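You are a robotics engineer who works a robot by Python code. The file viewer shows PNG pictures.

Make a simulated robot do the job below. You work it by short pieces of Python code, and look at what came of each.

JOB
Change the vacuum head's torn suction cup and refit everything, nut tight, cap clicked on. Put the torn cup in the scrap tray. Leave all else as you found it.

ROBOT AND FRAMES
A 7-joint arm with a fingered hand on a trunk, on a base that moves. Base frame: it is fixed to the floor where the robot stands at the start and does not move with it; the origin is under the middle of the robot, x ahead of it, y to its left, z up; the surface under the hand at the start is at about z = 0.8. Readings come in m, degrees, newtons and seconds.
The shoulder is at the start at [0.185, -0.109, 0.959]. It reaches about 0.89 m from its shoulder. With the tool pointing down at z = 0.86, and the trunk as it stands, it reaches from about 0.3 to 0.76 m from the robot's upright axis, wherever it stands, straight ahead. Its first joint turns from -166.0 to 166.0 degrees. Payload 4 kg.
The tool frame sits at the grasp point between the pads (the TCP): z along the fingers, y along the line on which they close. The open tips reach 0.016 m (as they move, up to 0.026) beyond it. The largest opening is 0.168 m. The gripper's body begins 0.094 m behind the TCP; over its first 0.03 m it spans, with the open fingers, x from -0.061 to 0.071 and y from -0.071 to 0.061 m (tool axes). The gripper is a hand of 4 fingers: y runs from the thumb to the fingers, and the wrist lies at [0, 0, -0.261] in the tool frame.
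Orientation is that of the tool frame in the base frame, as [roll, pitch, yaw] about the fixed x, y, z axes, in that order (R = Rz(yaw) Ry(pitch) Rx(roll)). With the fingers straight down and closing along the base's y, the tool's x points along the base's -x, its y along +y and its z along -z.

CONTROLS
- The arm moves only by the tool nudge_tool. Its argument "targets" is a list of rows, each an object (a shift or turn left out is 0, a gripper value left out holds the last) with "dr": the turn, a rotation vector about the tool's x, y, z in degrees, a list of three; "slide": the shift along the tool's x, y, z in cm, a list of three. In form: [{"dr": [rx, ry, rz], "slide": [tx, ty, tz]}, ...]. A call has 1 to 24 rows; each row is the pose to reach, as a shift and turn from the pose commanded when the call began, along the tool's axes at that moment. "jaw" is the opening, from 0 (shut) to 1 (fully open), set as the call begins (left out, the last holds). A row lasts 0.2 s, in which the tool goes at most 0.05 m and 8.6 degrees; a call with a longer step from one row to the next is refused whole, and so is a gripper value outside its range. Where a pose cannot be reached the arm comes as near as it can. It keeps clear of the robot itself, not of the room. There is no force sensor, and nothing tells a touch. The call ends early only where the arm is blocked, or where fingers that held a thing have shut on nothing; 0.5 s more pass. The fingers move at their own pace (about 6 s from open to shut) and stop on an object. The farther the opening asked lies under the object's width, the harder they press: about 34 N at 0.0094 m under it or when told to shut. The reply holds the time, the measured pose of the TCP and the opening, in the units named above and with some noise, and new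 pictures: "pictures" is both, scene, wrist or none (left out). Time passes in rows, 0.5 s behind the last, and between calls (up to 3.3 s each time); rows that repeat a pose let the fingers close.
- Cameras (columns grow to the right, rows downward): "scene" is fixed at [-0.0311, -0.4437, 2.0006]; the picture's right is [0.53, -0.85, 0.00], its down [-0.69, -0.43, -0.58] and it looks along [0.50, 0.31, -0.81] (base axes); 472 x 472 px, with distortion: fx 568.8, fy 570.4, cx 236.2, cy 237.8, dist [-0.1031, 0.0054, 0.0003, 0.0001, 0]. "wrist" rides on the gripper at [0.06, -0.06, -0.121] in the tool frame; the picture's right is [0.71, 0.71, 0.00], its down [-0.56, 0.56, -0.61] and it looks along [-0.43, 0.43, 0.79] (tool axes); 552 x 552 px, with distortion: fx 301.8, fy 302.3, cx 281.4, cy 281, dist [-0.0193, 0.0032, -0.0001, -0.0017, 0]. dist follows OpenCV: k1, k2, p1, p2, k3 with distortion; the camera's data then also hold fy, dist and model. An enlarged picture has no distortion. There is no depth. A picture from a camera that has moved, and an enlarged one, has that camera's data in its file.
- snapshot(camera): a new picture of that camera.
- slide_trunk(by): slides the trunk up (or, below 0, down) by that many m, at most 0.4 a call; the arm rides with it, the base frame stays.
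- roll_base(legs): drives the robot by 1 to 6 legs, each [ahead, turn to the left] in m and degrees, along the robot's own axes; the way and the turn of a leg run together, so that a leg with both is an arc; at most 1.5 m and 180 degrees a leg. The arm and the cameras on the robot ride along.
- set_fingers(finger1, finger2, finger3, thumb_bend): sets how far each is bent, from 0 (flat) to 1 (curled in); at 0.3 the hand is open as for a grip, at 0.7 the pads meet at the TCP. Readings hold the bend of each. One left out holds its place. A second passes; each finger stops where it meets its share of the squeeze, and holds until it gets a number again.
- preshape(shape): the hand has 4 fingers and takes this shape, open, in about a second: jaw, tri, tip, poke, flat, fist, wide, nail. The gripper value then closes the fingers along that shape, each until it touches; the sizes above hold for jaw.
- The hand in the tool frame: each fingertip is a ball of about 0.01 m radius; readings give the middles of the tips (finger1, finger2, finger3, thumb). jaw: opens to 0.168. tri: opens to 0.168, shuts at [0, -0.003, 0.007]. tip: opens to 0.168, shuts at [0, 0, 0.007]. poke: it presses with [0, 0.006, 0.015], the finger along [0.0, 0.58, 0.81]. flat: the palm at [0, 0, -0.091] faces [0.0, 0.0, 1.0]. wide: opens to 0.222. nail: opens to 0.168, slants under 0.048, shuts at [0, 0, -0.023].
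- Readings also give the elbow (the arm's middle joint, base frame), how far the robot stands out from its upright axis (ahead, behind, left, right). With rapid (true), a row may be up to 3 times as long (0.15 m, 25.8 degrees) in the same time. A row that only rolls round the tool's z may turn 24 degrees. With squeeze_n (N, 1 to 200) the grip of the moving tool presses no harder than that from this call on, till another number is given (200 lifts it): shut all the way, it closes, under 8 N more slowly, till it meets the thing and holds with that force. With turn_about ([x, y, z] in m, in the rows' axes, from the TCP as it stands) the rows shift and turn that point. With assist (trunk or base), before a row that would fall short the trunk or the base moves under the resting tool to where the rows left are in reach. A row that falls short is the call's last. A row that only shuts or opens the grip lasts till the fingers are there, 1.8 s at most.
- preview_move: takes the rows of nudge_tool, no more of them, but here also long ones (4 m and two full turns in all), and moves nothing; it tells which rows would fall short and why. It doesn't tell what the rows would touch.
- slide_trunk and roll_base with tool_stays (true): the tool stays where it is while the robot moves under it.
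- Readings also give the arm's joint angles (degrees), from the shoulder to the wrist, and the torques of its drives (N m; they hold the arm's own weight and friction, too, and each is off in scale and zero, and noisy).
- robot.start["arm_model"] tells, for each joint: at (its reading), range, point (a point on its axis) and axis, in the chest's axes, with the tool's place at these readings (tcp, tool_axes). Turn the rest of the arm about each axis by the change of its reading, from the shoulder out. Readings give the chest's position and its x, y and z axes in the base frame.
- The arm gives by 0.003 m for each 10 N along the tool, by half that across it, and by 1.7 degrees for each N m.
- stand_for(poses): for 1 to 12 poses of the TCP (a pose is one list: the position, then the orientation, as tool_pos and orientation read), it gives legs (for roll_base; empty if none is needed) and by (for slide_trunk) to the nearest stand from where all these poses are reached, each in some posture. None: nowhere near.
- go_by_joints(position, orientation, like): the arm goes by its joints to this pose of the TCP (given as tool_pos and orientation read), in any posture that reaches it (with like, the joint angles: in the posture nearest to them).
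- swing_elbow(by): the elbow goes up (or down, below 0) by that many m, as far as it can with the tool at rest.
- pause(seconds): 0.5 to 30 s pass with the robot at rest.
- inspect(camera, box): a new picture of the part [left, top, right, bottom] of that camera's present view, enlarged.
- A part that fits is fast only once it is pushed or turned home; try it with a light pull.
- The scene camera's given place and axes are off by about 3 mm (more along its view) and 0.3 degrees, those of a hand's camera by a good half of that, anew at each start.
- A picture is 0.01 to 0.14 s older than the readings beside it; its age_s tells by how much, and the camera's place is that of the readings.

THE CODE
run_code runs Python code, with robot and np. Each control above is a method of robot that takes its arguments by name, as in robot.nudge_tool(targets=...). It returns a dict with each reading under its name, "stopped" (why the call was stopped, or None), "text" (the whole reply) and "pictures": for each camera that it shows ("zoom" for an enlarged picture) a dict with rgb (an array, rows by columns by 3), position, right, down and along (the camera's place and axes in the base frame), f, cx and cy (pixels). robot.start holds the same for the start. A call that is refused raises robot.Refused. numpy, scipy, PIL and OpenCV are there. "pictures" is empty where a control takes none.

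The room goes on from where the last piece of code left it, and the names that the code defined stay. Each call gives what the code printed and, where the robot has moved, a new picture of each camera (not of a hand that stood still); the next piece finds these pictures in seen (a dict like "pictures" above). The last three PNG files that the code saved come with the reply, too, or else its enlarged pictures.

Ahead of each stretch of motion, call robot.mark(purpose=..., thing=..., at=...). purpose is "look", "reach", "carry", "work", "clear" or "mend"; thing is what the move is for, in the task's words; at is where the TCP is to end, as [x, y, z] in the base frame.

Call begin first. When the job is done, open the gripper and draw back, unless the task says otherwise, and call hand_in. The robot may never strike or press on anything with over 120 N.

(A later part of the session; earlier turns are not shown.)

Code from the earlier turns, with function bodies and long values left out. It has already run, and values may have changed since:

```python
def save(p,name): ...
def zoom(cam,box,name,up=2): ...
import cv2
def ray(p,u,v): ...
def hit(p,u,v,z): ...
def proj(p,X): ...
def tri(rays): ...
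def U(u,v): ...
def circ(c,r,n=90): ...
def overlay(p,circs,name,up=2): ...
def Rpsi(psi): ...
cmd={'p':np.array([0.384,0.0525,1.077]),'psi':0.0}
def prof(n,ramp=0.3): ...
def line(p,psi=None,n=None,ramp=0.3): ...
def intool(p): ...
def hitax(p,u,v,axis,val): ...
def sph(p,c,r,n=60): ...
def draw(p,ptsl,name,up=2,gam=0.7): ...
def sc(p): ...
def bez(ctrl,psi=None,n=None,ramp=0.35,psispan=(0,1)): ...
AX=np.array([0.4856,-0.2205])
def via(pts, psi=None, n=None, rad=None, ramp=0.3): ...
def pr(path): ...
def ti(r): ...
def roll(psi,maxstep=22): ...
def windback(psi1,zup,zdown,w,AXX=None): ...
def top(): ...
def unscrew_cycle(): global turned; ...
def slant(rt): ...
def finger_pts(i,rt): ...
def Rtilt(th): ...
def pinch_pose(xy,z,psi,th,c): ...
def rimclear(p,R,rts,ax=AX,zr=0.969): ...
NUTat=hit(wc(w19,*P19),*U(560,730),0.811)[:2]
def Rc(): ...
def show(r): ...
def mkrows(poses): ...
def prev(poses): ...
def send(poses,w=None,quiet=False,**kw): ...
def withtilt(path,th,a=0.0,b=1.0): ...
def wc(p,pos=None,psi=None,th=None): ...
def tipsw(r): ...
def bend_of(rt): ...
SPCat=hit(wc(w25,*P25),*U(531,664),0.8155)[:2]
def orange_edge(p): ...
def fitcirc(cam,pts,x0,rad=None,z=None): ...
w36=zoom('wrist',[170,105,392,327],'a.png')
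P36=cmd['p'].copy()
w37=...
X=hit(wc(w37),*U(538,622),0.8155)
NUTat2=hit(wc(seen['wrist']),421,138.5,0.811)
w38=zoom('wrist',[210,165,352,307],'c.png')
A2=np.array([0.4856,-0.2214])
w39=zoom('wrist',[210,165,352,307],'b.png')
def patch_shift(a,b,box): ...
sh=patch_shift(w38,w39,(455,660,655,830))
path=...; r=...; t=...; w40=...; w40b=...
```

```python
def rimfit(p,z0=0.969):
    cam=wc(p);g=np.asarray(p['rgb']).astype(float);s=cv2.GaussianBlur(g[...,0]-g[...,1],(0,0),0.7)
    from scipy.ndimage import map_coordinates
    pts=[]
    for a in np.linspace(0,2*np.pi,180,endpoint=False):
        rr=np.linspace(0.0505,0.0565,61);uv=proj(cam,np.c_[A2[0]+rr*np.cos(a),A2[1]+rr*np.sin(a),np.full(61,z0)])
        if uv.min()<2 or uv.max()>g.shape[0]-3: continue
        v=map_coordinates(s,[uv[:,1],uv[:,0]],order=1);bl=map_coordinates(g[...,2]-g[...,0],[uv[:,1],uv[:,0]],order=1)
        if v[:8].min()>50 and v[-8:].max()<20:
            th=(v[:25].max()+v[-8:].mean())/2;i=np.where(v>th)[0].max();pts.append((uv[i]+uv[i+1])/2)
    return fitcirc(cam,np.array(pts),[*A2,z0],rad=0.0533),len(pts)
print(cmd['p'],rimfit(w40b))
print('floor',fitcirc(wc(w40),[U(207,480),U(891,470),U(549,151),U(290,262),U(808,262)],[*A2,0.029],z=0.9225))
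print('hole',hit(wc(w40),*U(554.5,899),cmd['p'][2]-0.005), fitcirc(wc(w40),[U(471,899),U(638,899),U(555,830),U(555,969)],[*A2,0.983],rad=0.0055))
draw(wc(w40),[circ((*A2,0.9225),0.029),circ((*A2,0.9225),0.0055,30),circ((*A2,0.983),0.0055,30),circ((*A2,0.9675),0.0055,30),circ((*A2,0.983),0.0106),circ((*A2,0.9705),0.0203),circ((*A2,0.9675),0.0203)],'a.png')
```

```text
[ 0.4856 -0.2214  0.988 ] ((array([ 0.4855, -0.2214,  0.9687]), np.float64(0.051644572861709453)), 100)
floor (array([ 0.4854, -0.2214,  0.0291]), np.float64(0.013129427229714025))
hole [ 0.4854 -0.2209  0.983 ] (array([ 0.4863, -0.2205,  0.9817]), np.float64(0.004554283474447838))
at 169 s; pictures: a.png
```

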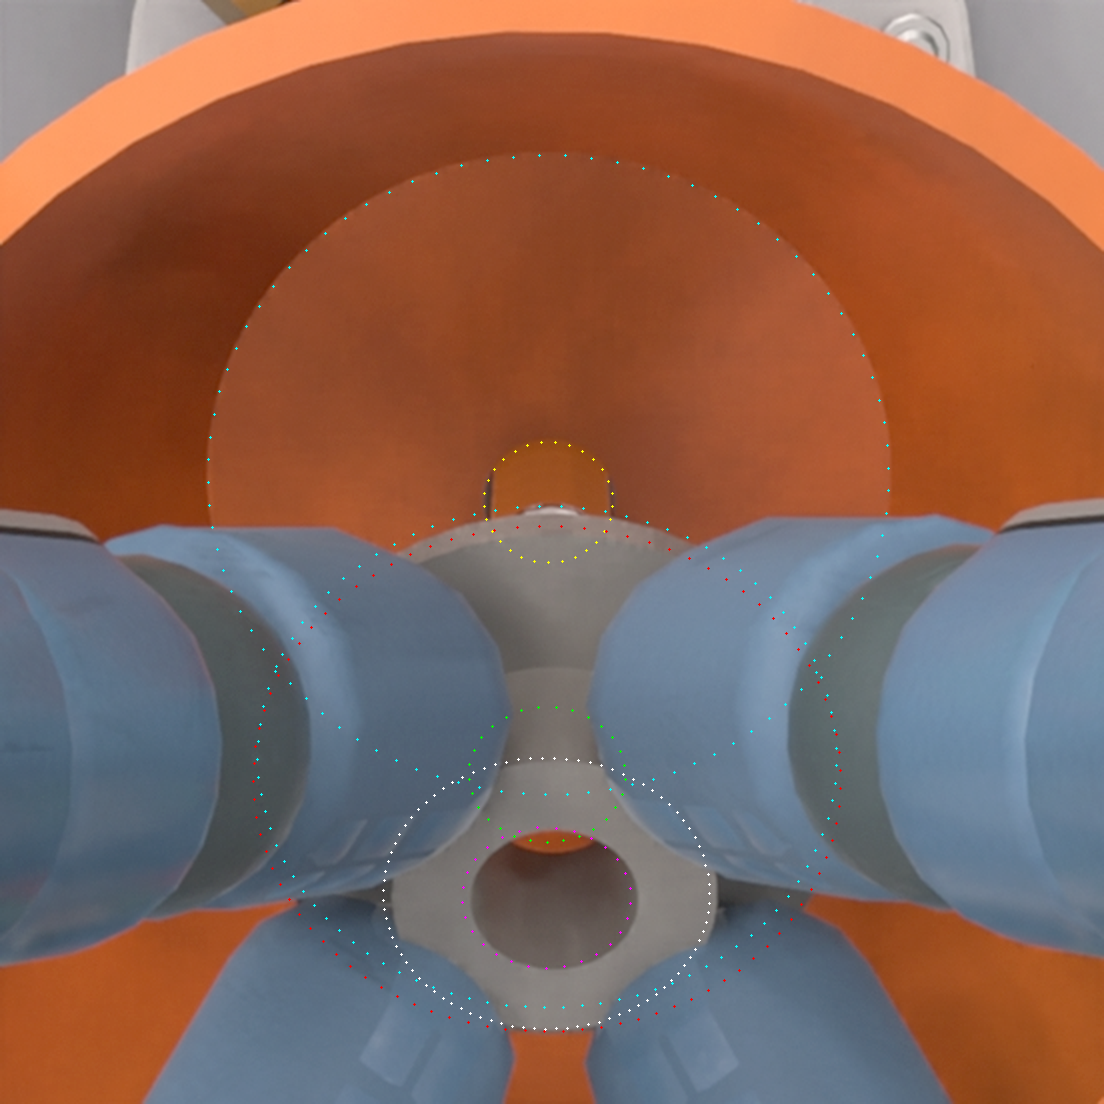

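```python
A3=A2+[-0.0003,-0.0006]
r=send([(np.r_[A3,z],20) for z in (0.9855,0.982,0.979,0.9765,0.974,0.972)]);ti(r)
w41=zoom('wrist',[210,145,352,287],'b.png')
sh=patch_shift(w40,w41,(500,730,610,800));print(sh)
if r['tool_pos'][2]<0.9742 and r['joint torques'][3]<-5.9:
    r=send(line([*A3,0.9565],None,4));ti(r)
w42=zoom('wrist',[210,145,352,287],'c.png')
```

```text
t 170.6 stopped None | cmd [ 0.4853 -0.222   0.972 ] 20.0 0.0 | meas [0.4851, -0.222, 0.9721] err mm [-0.2  0.   0.1] rot err [ 0.06 -0.13 -0.1 ] | w 0.0185
   tips [[0.0179, 0.0004, 0.0058], [-0.0003, 0.0177, 0.0067], [-0.0172, 0.0004, 0.0061], [-0.0003, -0.0165, 0.0062]] bend [0.66, 0.66, 0.67, 0.66]
   q [58.1, -40.5, -10.1, 121.1, -0.3, 68.9, -87.3] tau [0.35, 0.1, -6.19, -6.33, 0.11, -0.1, 0.0] chest [0.0792, -0.001, 1.0366]
   r_t [17.9 17.7 17.2 16.5] tip z [0.9663 0.9654 0.966  0.9659]
(0, 0, 0.9891723990440369)
t 171.8 stopped None | cmd [ 0.4853 -0.222   0.9565] 20.0 0.0 | meas [0.4849, -0.222, 0.9562] err mm [-0.4  0.  -0.3] rot err [ 0.06 -0.13 -0.1 ] | w 0.0185
   tips [[0.0179, 0.0004, 0.0058], [-0.0003, 0.0177, 0.0067], [-0.0172, 0.0004, 0.0061], [-0.0003, -0.0165, 0.0062]] bend [0.66, 0.66, 0.67, 0.66]
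   q [58.1, -40.7, -9.1, 123.4, -0.2, 65.6, -87.2] tau [0.21, 0.07, -6.27, -6.32, 0.03, -0.09, 0.01] chest [0.0792, -0.001, 1.0366]
   r_t [17.9 17.7 17.2 16.5] tip z [0.9504 0.9495 0.9501 0.95  ]
at 172 s; pictures: scene, wrist, b.png, c.png
```

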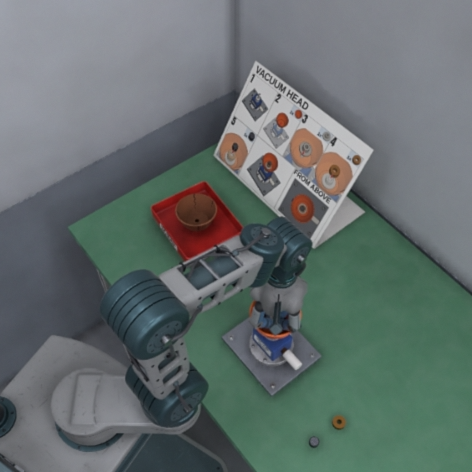

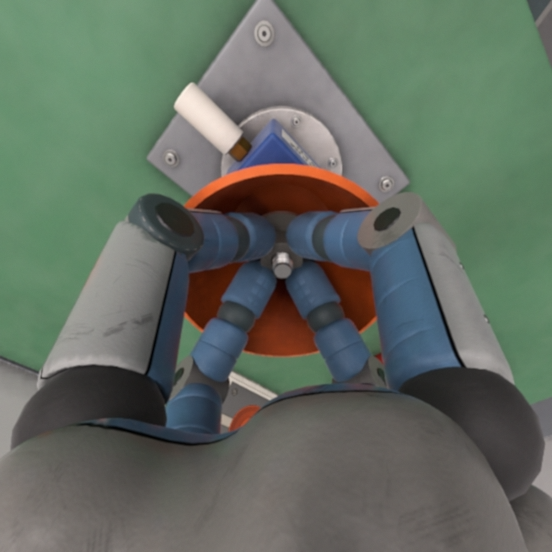

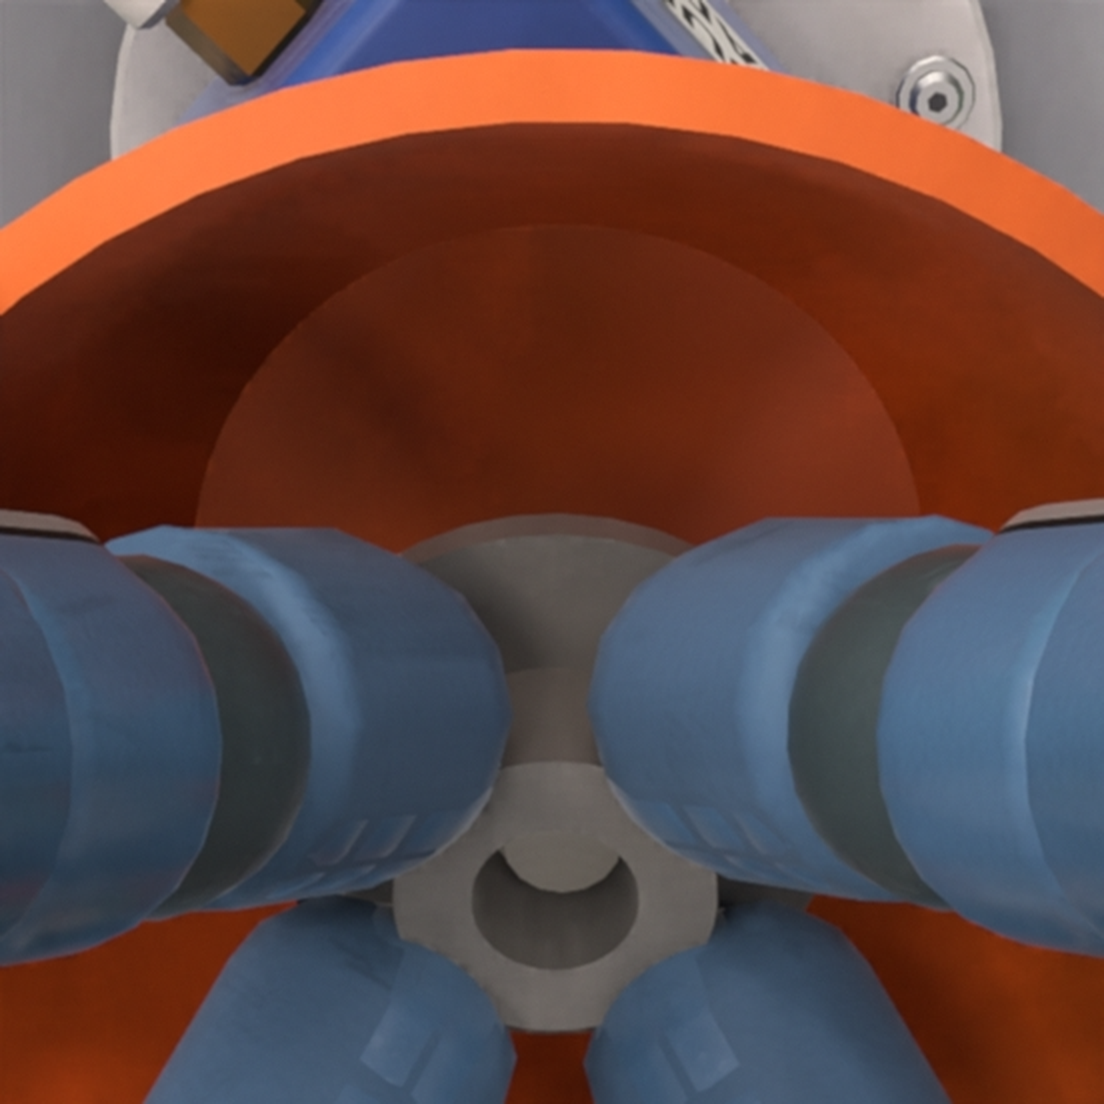

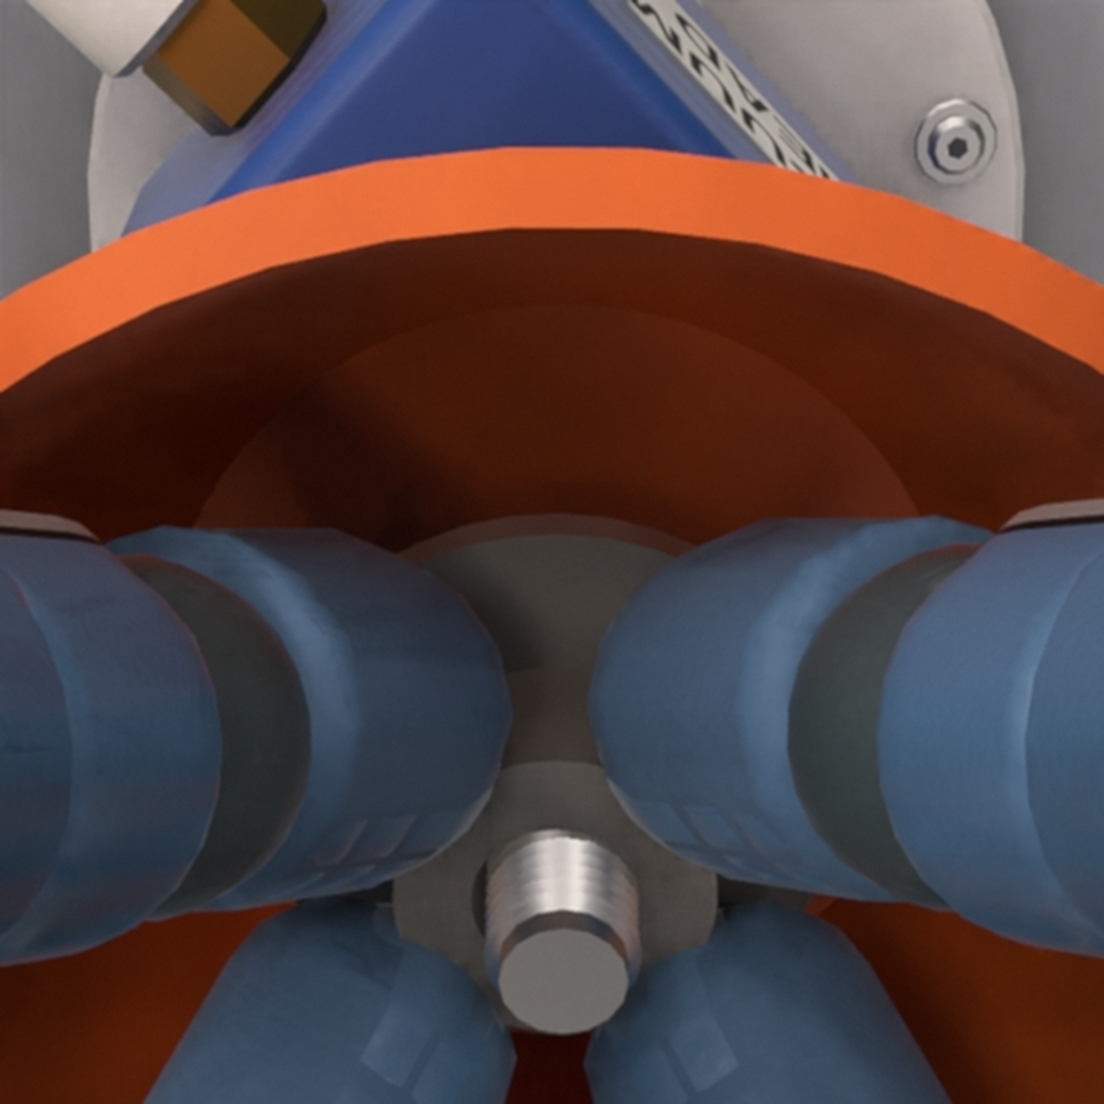

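```python
robot.mark(purpose='clear',thing='spacer',at=[*A2,0.98])
r=send([(np.r_[A2,z],20) for z in (0.9565,0.9572,0.958,0.9595,0.963,0.970,0.980)],w=0.025);ti(r)
w43=zoom('wrist',[210,145,352,287],'c.png')
model3=[(0.969,0.050),(0.9586,0.004),(0.938,0.0055),(0.938,0.0106),(0.9255,0.0106),(0.9255,0.0203),(0.9225,0.029)]
draw(wc(w43),[circ((*A2,h),rr,50) for h,rr in model3],'c.png')
```

```text
t 174.0 stopped None | cmd [ 0.4856 -0.2214  0.98  ] 20.0 0.0 | meas [0.4841, -0.2213, 0.9808] err mm [-1.5  0.1  0.8] rot err [ 0.03 -0.22 -0.1 ] | w 0.0262
   tips [[0.021, -0.0004, 0.006], [0.0, 0.0221, 0.0058], [-0.0209, 0.0002, 0.0062], [0.0001, -0.0218, 0.0067]] bend [0.64, 0.64, 0.64, 0.64]
   q [57.8, -40.3, -10.9, 120.2, -0.2, 70.6, -87.2] tau [-0.2, 0.39, -5.56, -6.78, -0.11, 0.04, -0.02] chest [0.0791, -0.0009, 1.0366]
   r_t [21.  22.1 20.9 21.8] tip z [0.9748 0.975  0.9746 0.9741]
at 174 s; pictures: scene, wrist, c.png
```

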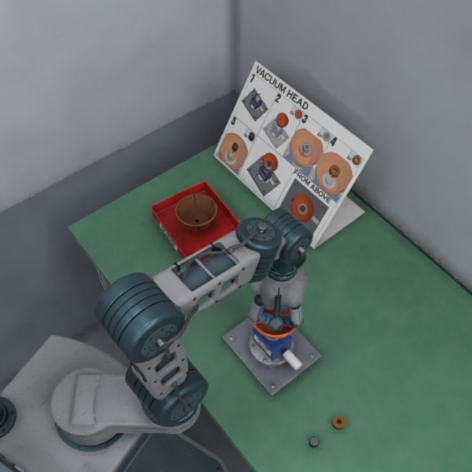

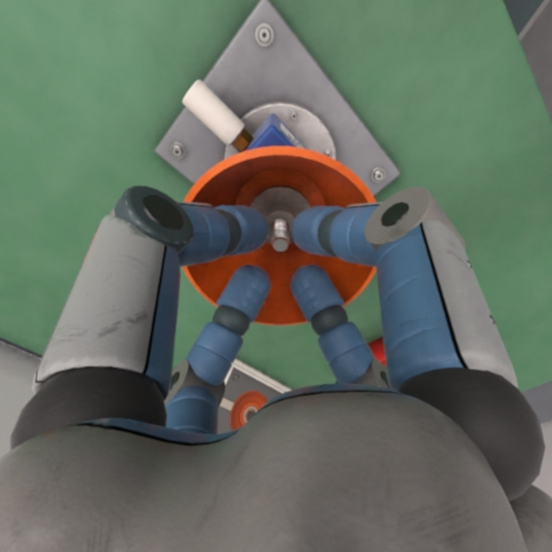

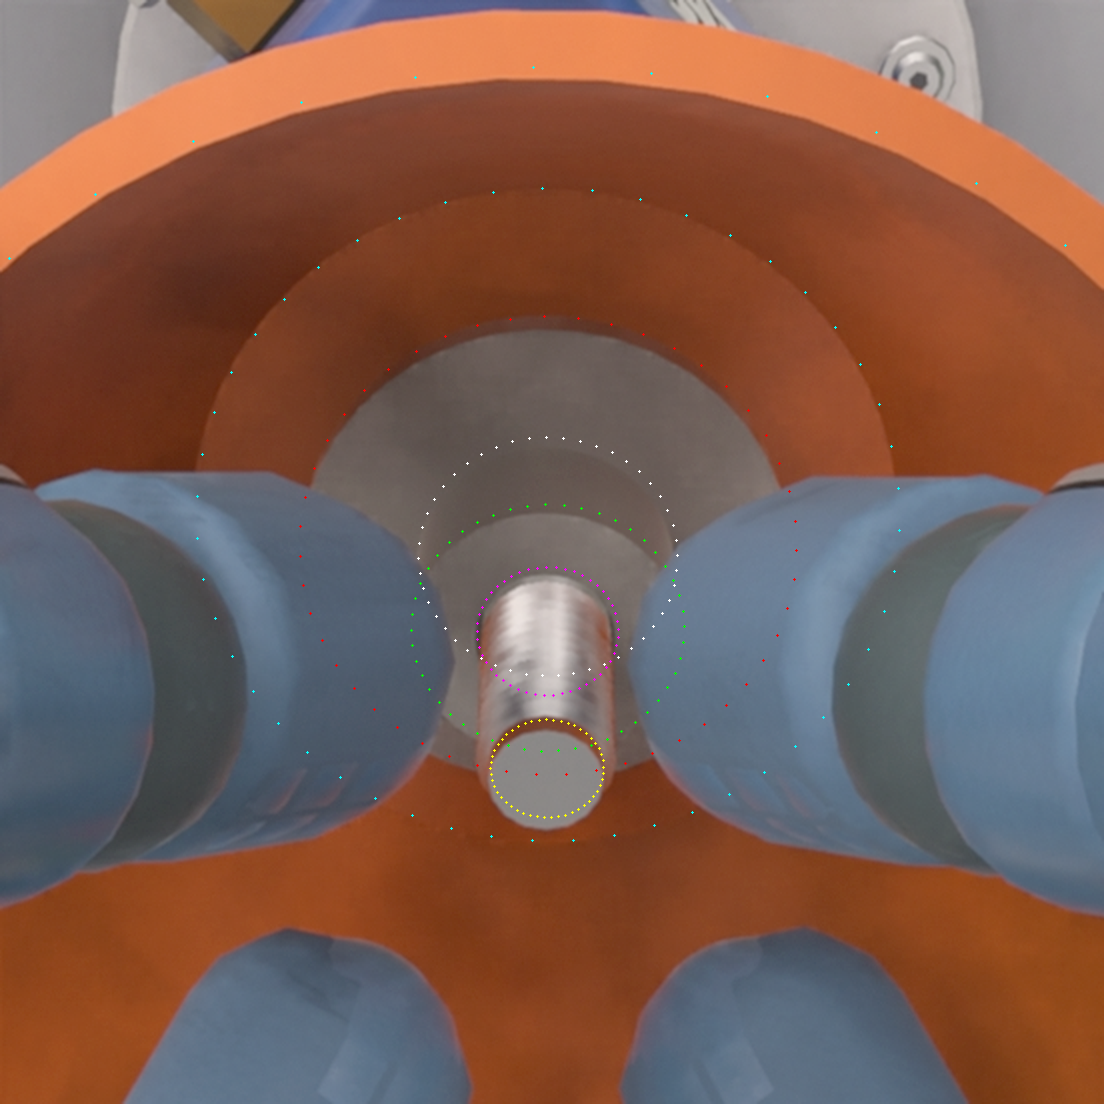

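```python
N=NUTat2[:2]
path=via([[*A2,1.015],[*N,1.015],[*N,0.832]],-10,18,[(0.03,0.05),(0.09,0.12)],ramp=0.35)
t=prev(path);print(t)
if t.startswith('every'):
    robot.mark(purpose='reach',thing='nut',at=[*N,0.817])
    r=send(path,w=0.035);ti(r)
    w44=zoom('wrist',[210,165,352,307],'c.png')
    s44=zoom('scene',[236,283,315,362],'b.png')
```

```text
every row is in reach
fingertips at the last pose, as now bent (base frame): [[0.389, -0.434, 0.826], [0.405, -0.409, 0.826], [0.43, -0.427, 0.826], [0.413, -0.453, 0.826]]
t 178.0 stopped None | cmd [ 0.4096 -0.4311  0.832 ] -10.0 0.0 | meas [0.4096, -0.4314, 0.8323] err mm [ 0.  -0.3  0.3] rot err [-0.06 -0.21 -0.3 ] | w 0.0368
   tips [[0.0265, 0.0002, 0.0063], [0.0, 0.0268, 0.006], [-0.0274, -0.0005, 0.0061], [-0.0002, -0.0273, 0.0052]] bend [0.62, 0.62, 0.62, 0.61]
   q [80.4, -32.4, 21.7, 112.9, -0.1, 45.2, -147.6] tau [0.19, 0.12, -11.92, -5.23, 0.04, -0.11, 0.04] chest [0.0792, -0.0012, 1.0366]
   r_t [26.5 26.8 27.4 27.3] tip z [0.826  0.8263 0.8262 0.8271]
at 178 s; pictures: scene, wrist, c.png, b.png
```

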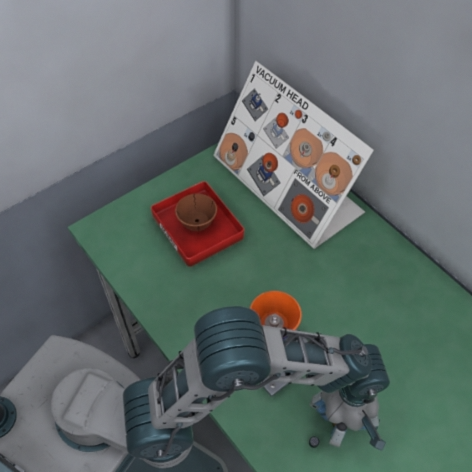

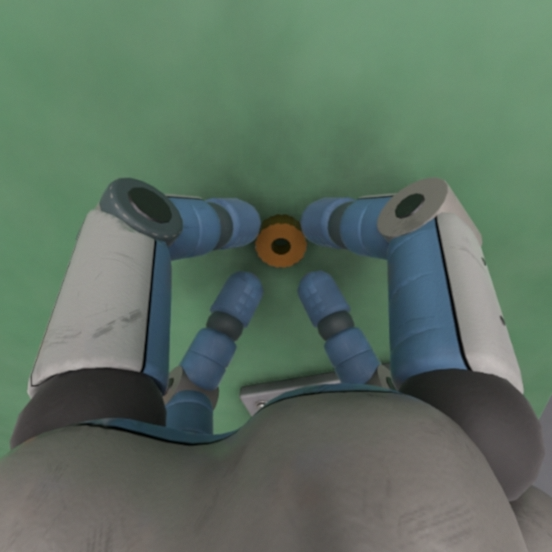

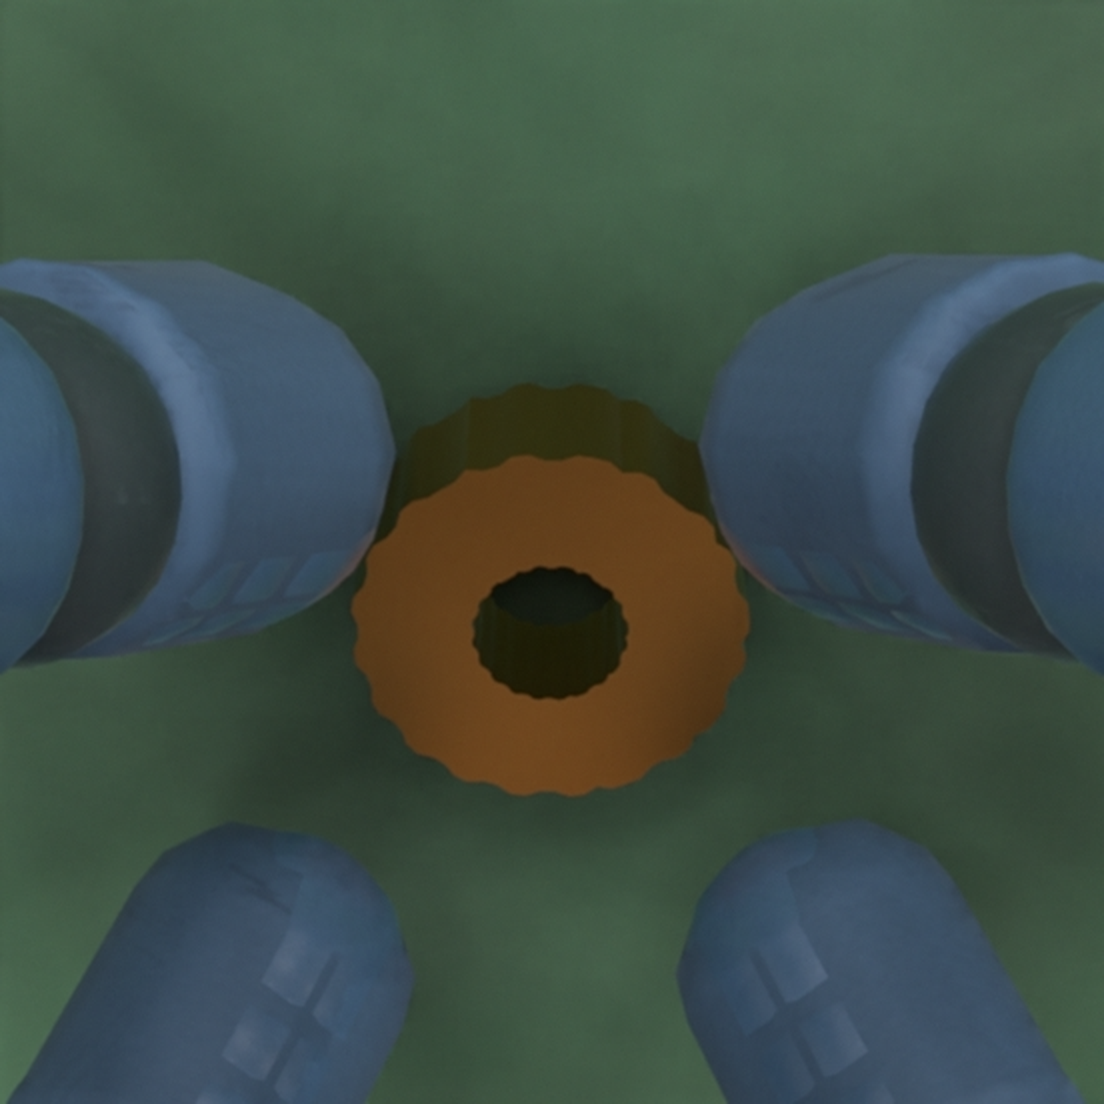

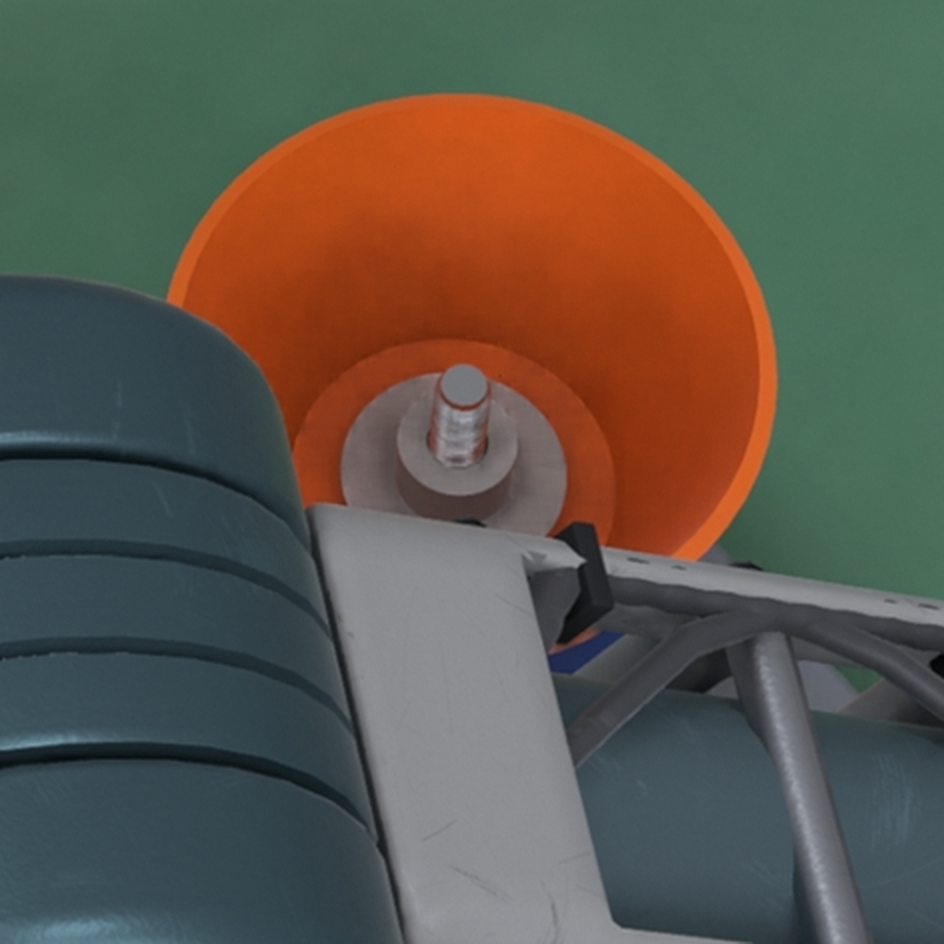

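```python
X=hit(wc(w44),*U(550.5,633),0.811);print(X,fitcirc(wc(w44),[U(351,612),U(751,620),U(530,455),U(575,797)],[*N,0.811],rad=0.0142))
r=send(line([*X[:2],0.8158],None,4),w=0.031);ti(r)
r=send(line([*X[:2],0.8158],None,1),w=0.0,squeeze_n=8);ti(r)
w45=zoom('wrist',[210,165,352,307],'c.png')
```

```text
[ 0.4102 -0.4298  0.811 ] (array([ 0.4104, -0.4295,  0.8107]), np.float64(0.017897499964827576))
t 179.3 stopped None | cmd [ 0.4102 -0.4298  0.8158] -10.0 0.0 | meas [0.4097, -0.4301, 0.8159] err mm [-0.5 -0.3  0.1] rot err [-0.16 -0.23 -0.4 ] | w 0.0308
   tips [[0.0233, 0.0006, 0.0062], [0.0002, 0.0231, 0.0058], [-0.0242, -0.0004, 0.0053], [0.0, -0.0228, 0.006]] bend [0.64, 0.64, 0.64, 0.63]
   q [80.2, -32.5, 23.6, 113.6, -0.1, 42.4, -147.3] tau [-0.03, -0.08, -10.68, -4.18, 0.04, -0.09, 0.01] chest [0.079, -0.0009, 1.0367]
   r_t [23.3 23.1 24.2 22.8] tip z [0.8097 0.8101 0.8106 0.8099]
t 180.3 stopped None | cmd [ 0.4102 -0.4298  0.8158] -10.0 0.0 | meas [0.4108, -0.4306, 0.8169] err mm [ 0.6 -0.8  1.1] rot err [-0.16 -0.23 -0.4 ] | w 0.022
   tips [[0.0195, -0.0007, 0.0059], [-0.0002, 0.0203, 0.0057], [-0.02, -0.0001, 0.0068], [-0.0003, -0.0198, 0.007]] bend [0.65, 0.65, 0.65, 0.65]
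   q [80.2, -32.4, 23.6, 113.5, -0.2, 42.6, -147.3] tau [0.21, 0.16, -10.44, -4.29, 0.08, -0.17, 0.01] chest [0.079, -0.0008, 1.0366]
   r_t [19.5 20.3 20.  19.8] tip z [0.811  0.8112 0.8101 0.8099]
at 180 s; pictures: scene, wrist, c.png
```

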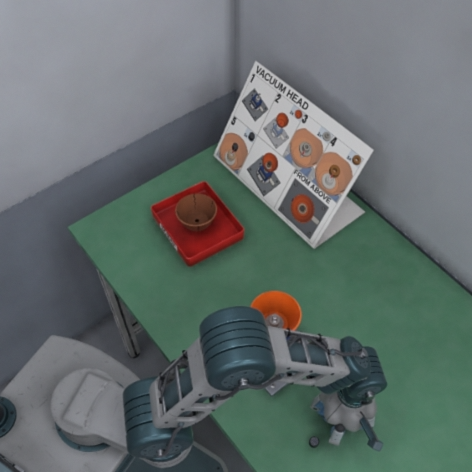

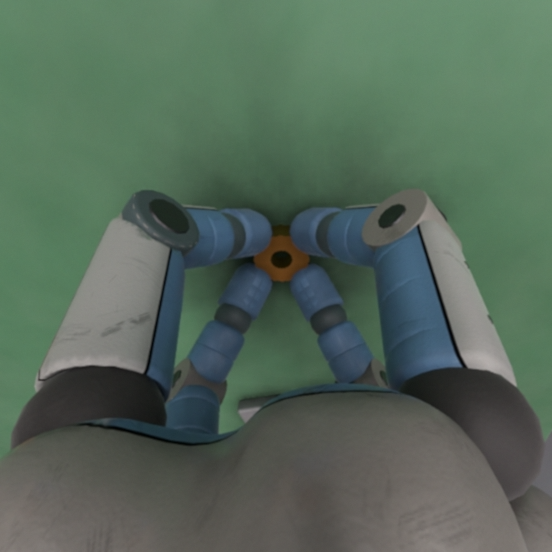

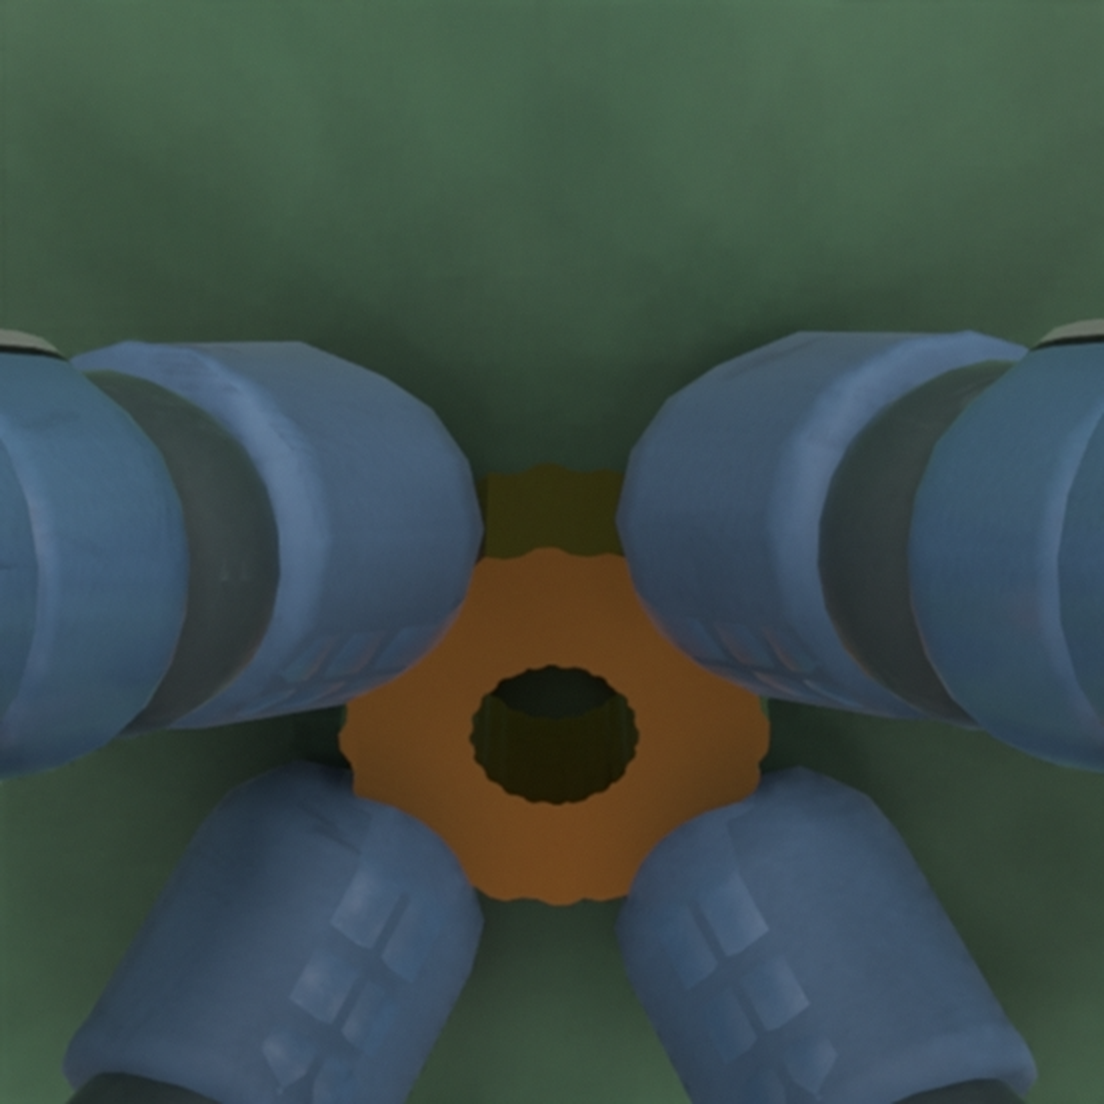

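```python
robot.mark(purpose='carry',thing='nut',at=[*A2,0.961])
r=send(line(cmd['p']+[0,0,0.014],None,3));ti(r)
w46=zoom('wrist',[210,165,352,307],'b.png')
sh=patch_shift(w45,w46,(455,650,655,820));print(sh)
if abs(sh[0])<8 and abs(sh[1])<10 and sh[2]>0.7:
    path=via([[*cmd['p'][:2],1.015],[*A2,1.015],[*A2,0.985]],-57,18,[(0.12,0.09),(0.05,0.028)],ramp=0.38)
    path=[(p,-10-47*np.clip((i-4)/12,0,1)) for i,(p,_) in enumerate(path)]
    t=prev(path);print(t)
    if t.startswith('every'):
        r=send(path);ti(r)
        w47=zoom('wrist',[210,165,352,307],'c.png')
        w47b=zoom('wrist',[150,100,412,362],'a.png');print(rimfit(w47b))
        zt_=cmd['p'][2]-0.006
        draw(wc(w47),[circ((*A2,0.9225),0.029),circ((*A2,0.9255),0.0203),circ((*A2,0.938),0.0106),circ((*A2,zt_),0.0055,30),circ((*A2,zt_-0.011),0.0055,30)],'c.png')
```

```text
t 181.4 stopped None | cmd [ 0.4102 -0.4298  0.8298] -10.0 0.0 | meas [0.4091, -0.4304, 0.8299] err mm [-1.1 -0.6  0.1] rot err [-0.16 -0.23 -0.3 ] | w 0.0223
   tips [[0.0195, -0.0007, 0.0059], [-0.0002, 0.0203, 0.0057], [-0.0204, -0.0005, 0.0058], [-0.0003, -0.0198, 0.007]] bend [0.65, 0.65, 0.65, 0.65]
   q [82.3, -35.3, 22.2, 112.3, -0.1, 45.3, -146.6] tau [-0.02, 0.62, -11.88, -5.87, -0.06, -0.08, 0.0] chest [0.0789, -0.0004, 1.0367]
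   r_t [19.5 20.3 20.4 19.8] tip z [0.824  0.8242 0.8241 0.8229]
(0, 0, 0.9445931315422058)
every row is in reach
fingertips at the last pose, as now bent (base frame): [[0.474, -0.238, 0.98], [0.468, -0.21, 0.98], [0.496, -0.205, 0.98], [0.502, -0.232, 0.98]]
t 185.3 stopped None | cmd [ 0.4856 -0.2214  0.985 ] -57.0 0.0 | meas [0.4846, -0.222, 0.9853] err mm [-1.  -0.6  0.3] rot err [-0.05 -0.08 -0.2 ] | w 0.0223
   tips [[0.0195, -0.0007, 0.0059], [-0.0002, 0.0203, 0.0057], [-0.0204, -0.0005, 0.0058], [-0.0003, -0.0198, 0.007]] bend [0.65, 0.65, 0.65, 0.65]
   q [66.2, -52.3, -6.9, 115.3, 0.4, 71.6, -161.0] tau [0.5, 0.39, -7.31, -6.64, -0.12, -0.08, 0.05] chest [0.0788, -0.0004, 1.0367]
   r_t [19.5 20.3 20.4 19.8] tip z [0.9794 0.9796 0.9795 0.9783]
((array([ 0.4853, -0.2205,  0.9693]), np.float64(0.05146301547936938)), 97)
at 185 s; pictures: scene, wrist, b.png, a.png, c.png
```

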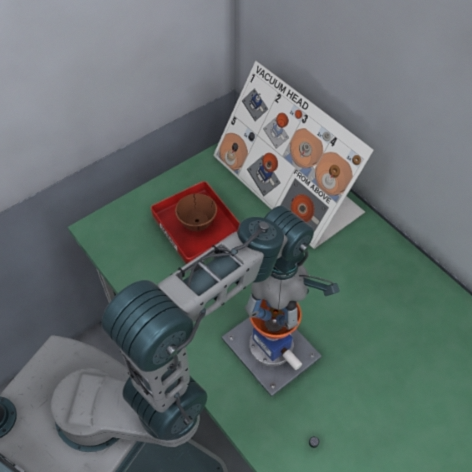

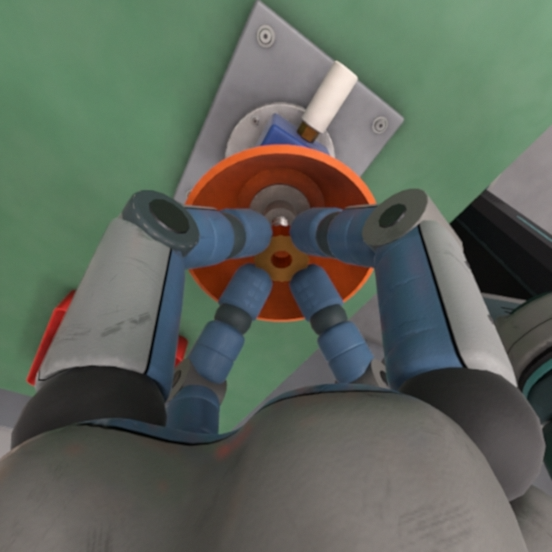

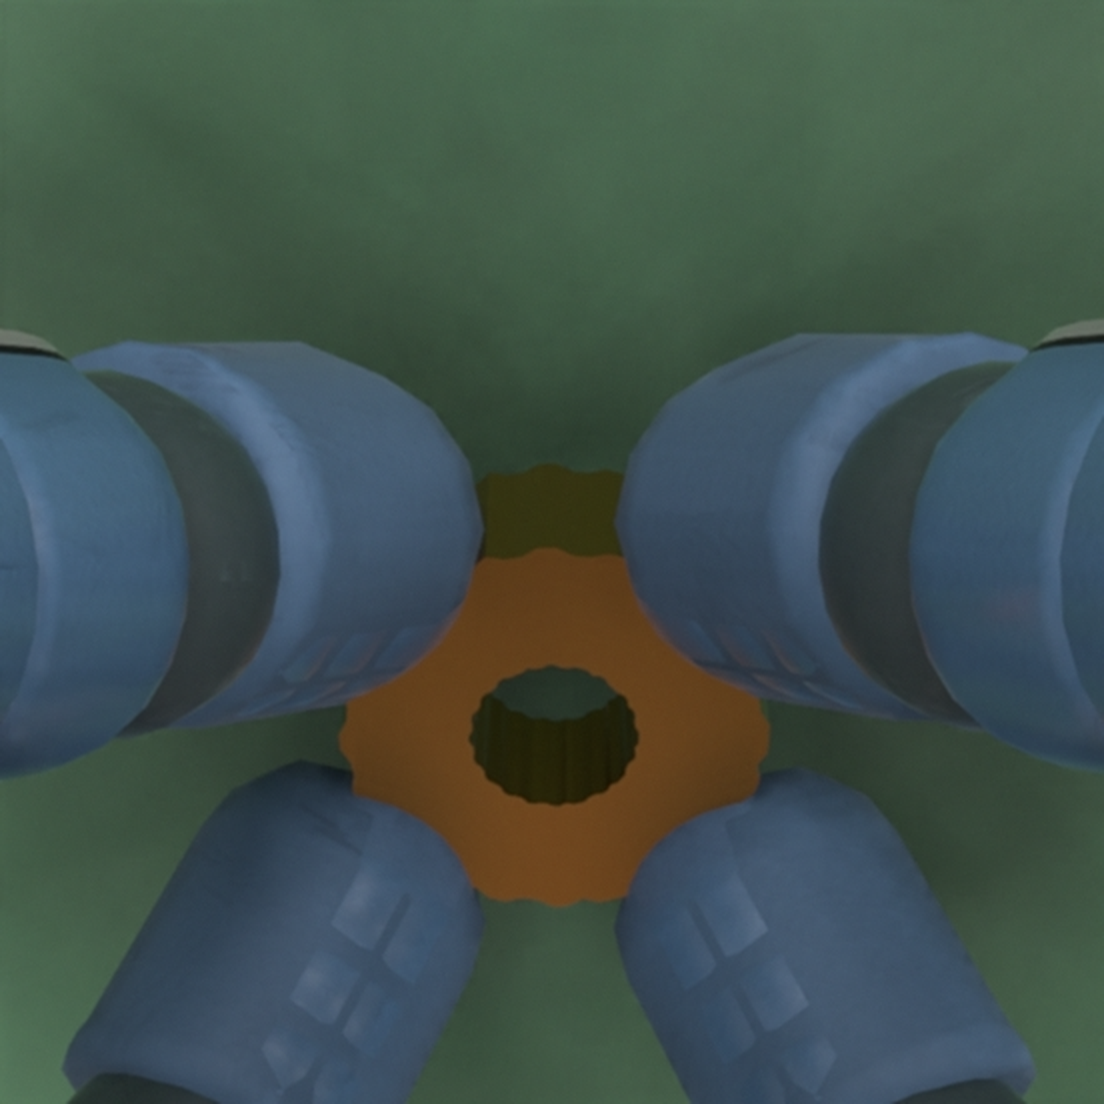

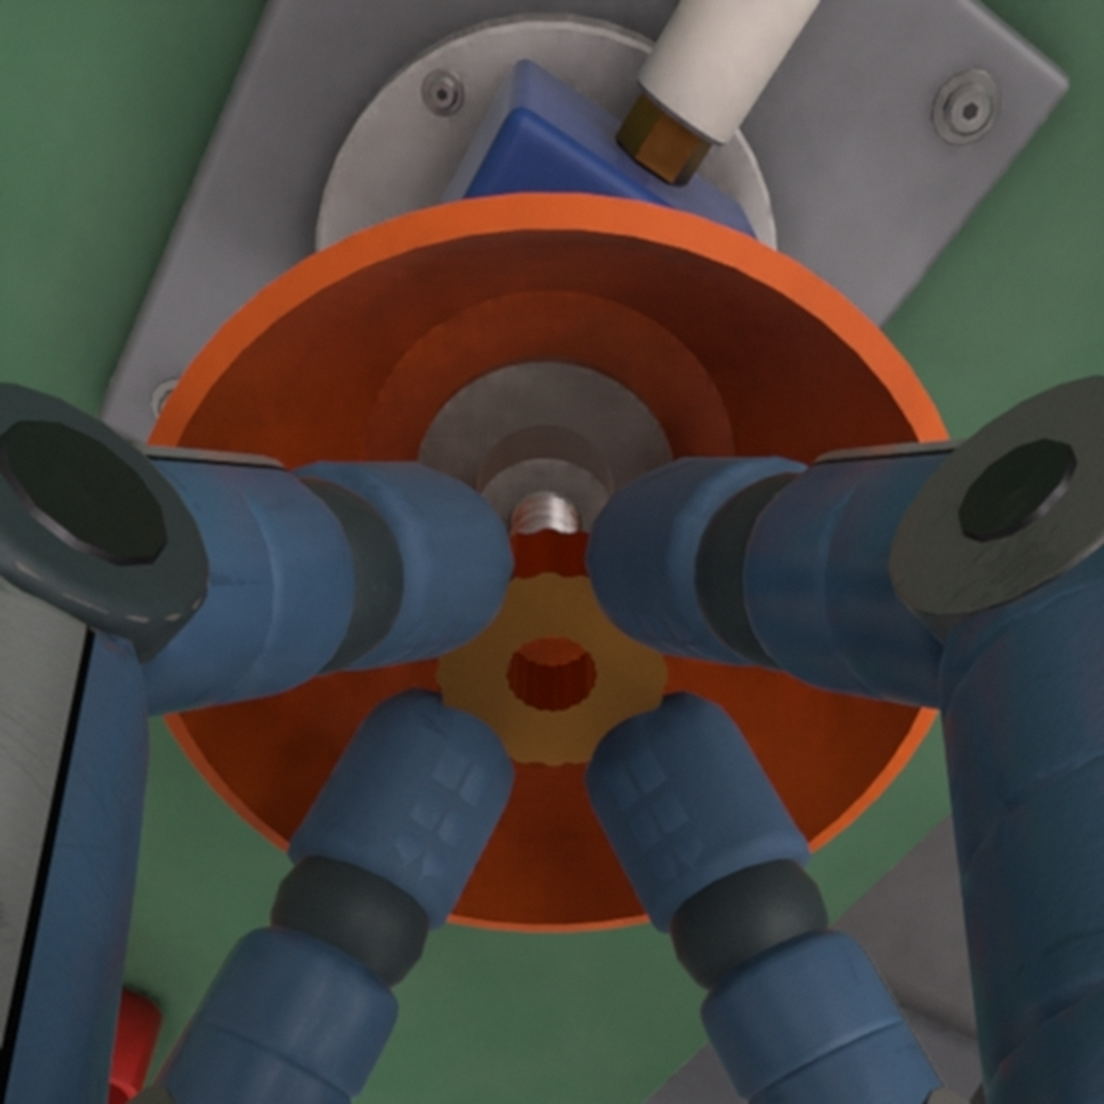

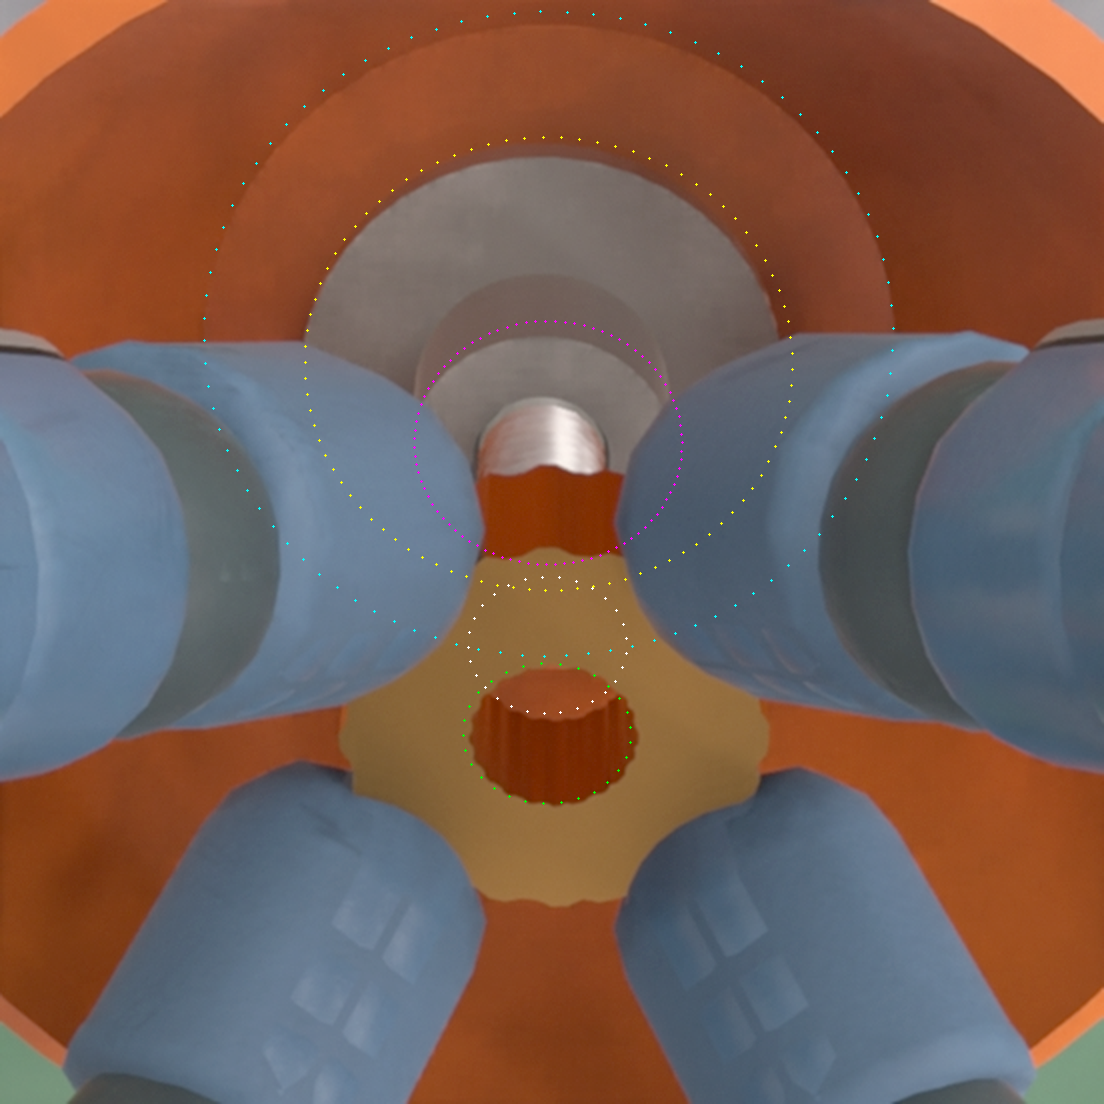

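```python
A3=np.array([0.4858,-0.2206])
r=send([(np.r_[A3,z],-57) for z in (0.982,0.9785,0.9755,0.973,0.9705,0.9685)]);ti(r)
w48=zoom('wrist',[210,165,352,307],'b.png')
if r['tool_pos'][2]<0.9705 and r['joint torques'][3]<-5.9:
    r=send(line([*A3,0.9595],None,4));ti(r)
w49=zoom('wrist',[210,165,352,307],'c.png')
```

```text
t 186.7 stopped None | cmd [ 0.4858 -0.2206  0.9685] -57.0 0.0 | meas [0.4861, -0.2205, 0.9689] err mm [0.3 0.1 0.4] rot err [-0.  -0.  -0.3] | w 0.0223
   tips [[0.0195, -0.0007, 0.0059], [-0.0002, 0.0203, 0.0057], [-0.0204, -0.0005, 0.0058], [-0.0003, -0.0198, 0.007]] bend [0.65, 0.65, 0.65, 0.65]
   q [66.2, -52.7, -6.1, 117.8, 0.3, 68.3, -160.6] tau [0.38, 0.3, -7.05, -6.58, -0.1, -0.14, -0.04] chest [0.0789, -0.0003, 1.0367]
   r_t [19.5 20.3 20.4 19.8] tip z [0.963  0.9632 0.9631 0.9619]
t 187.7 stopped None | cmd [ 0.4858 -0.2206  0.9595] -57.0 0.0 | meas [0.4866, -0.2216, 0.9614] err mm [ 0.8 -1.   1.9] rot err [-0.05 -0.08 -0.3 ] | w 0.0223
   tips [[0.0195, -0.0007, 0.0059], [-0.0002, 0.0203, 0.0057], [-0.0204, -0.0005, 0.0058], [-0.0003, -0.0198, 0.007]] bend [0.65, 0.65, 0.65, 0.65]
   q [66.3, -52.8, -5.7, 118.9, 0.2, 66.7, -160.5] tau [0.62, 0.2, -6.69, -5.66, -0.12, 0.27, 0.01] chest [0.0789, -0.0003, 1.0368]
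   r_t [19.5 20.3 20.4 19.8] tip z [0.9555 0.9557 0.9556 0.9544]
at 188 s; pictures: scene, wrist, b.png, c.png
```

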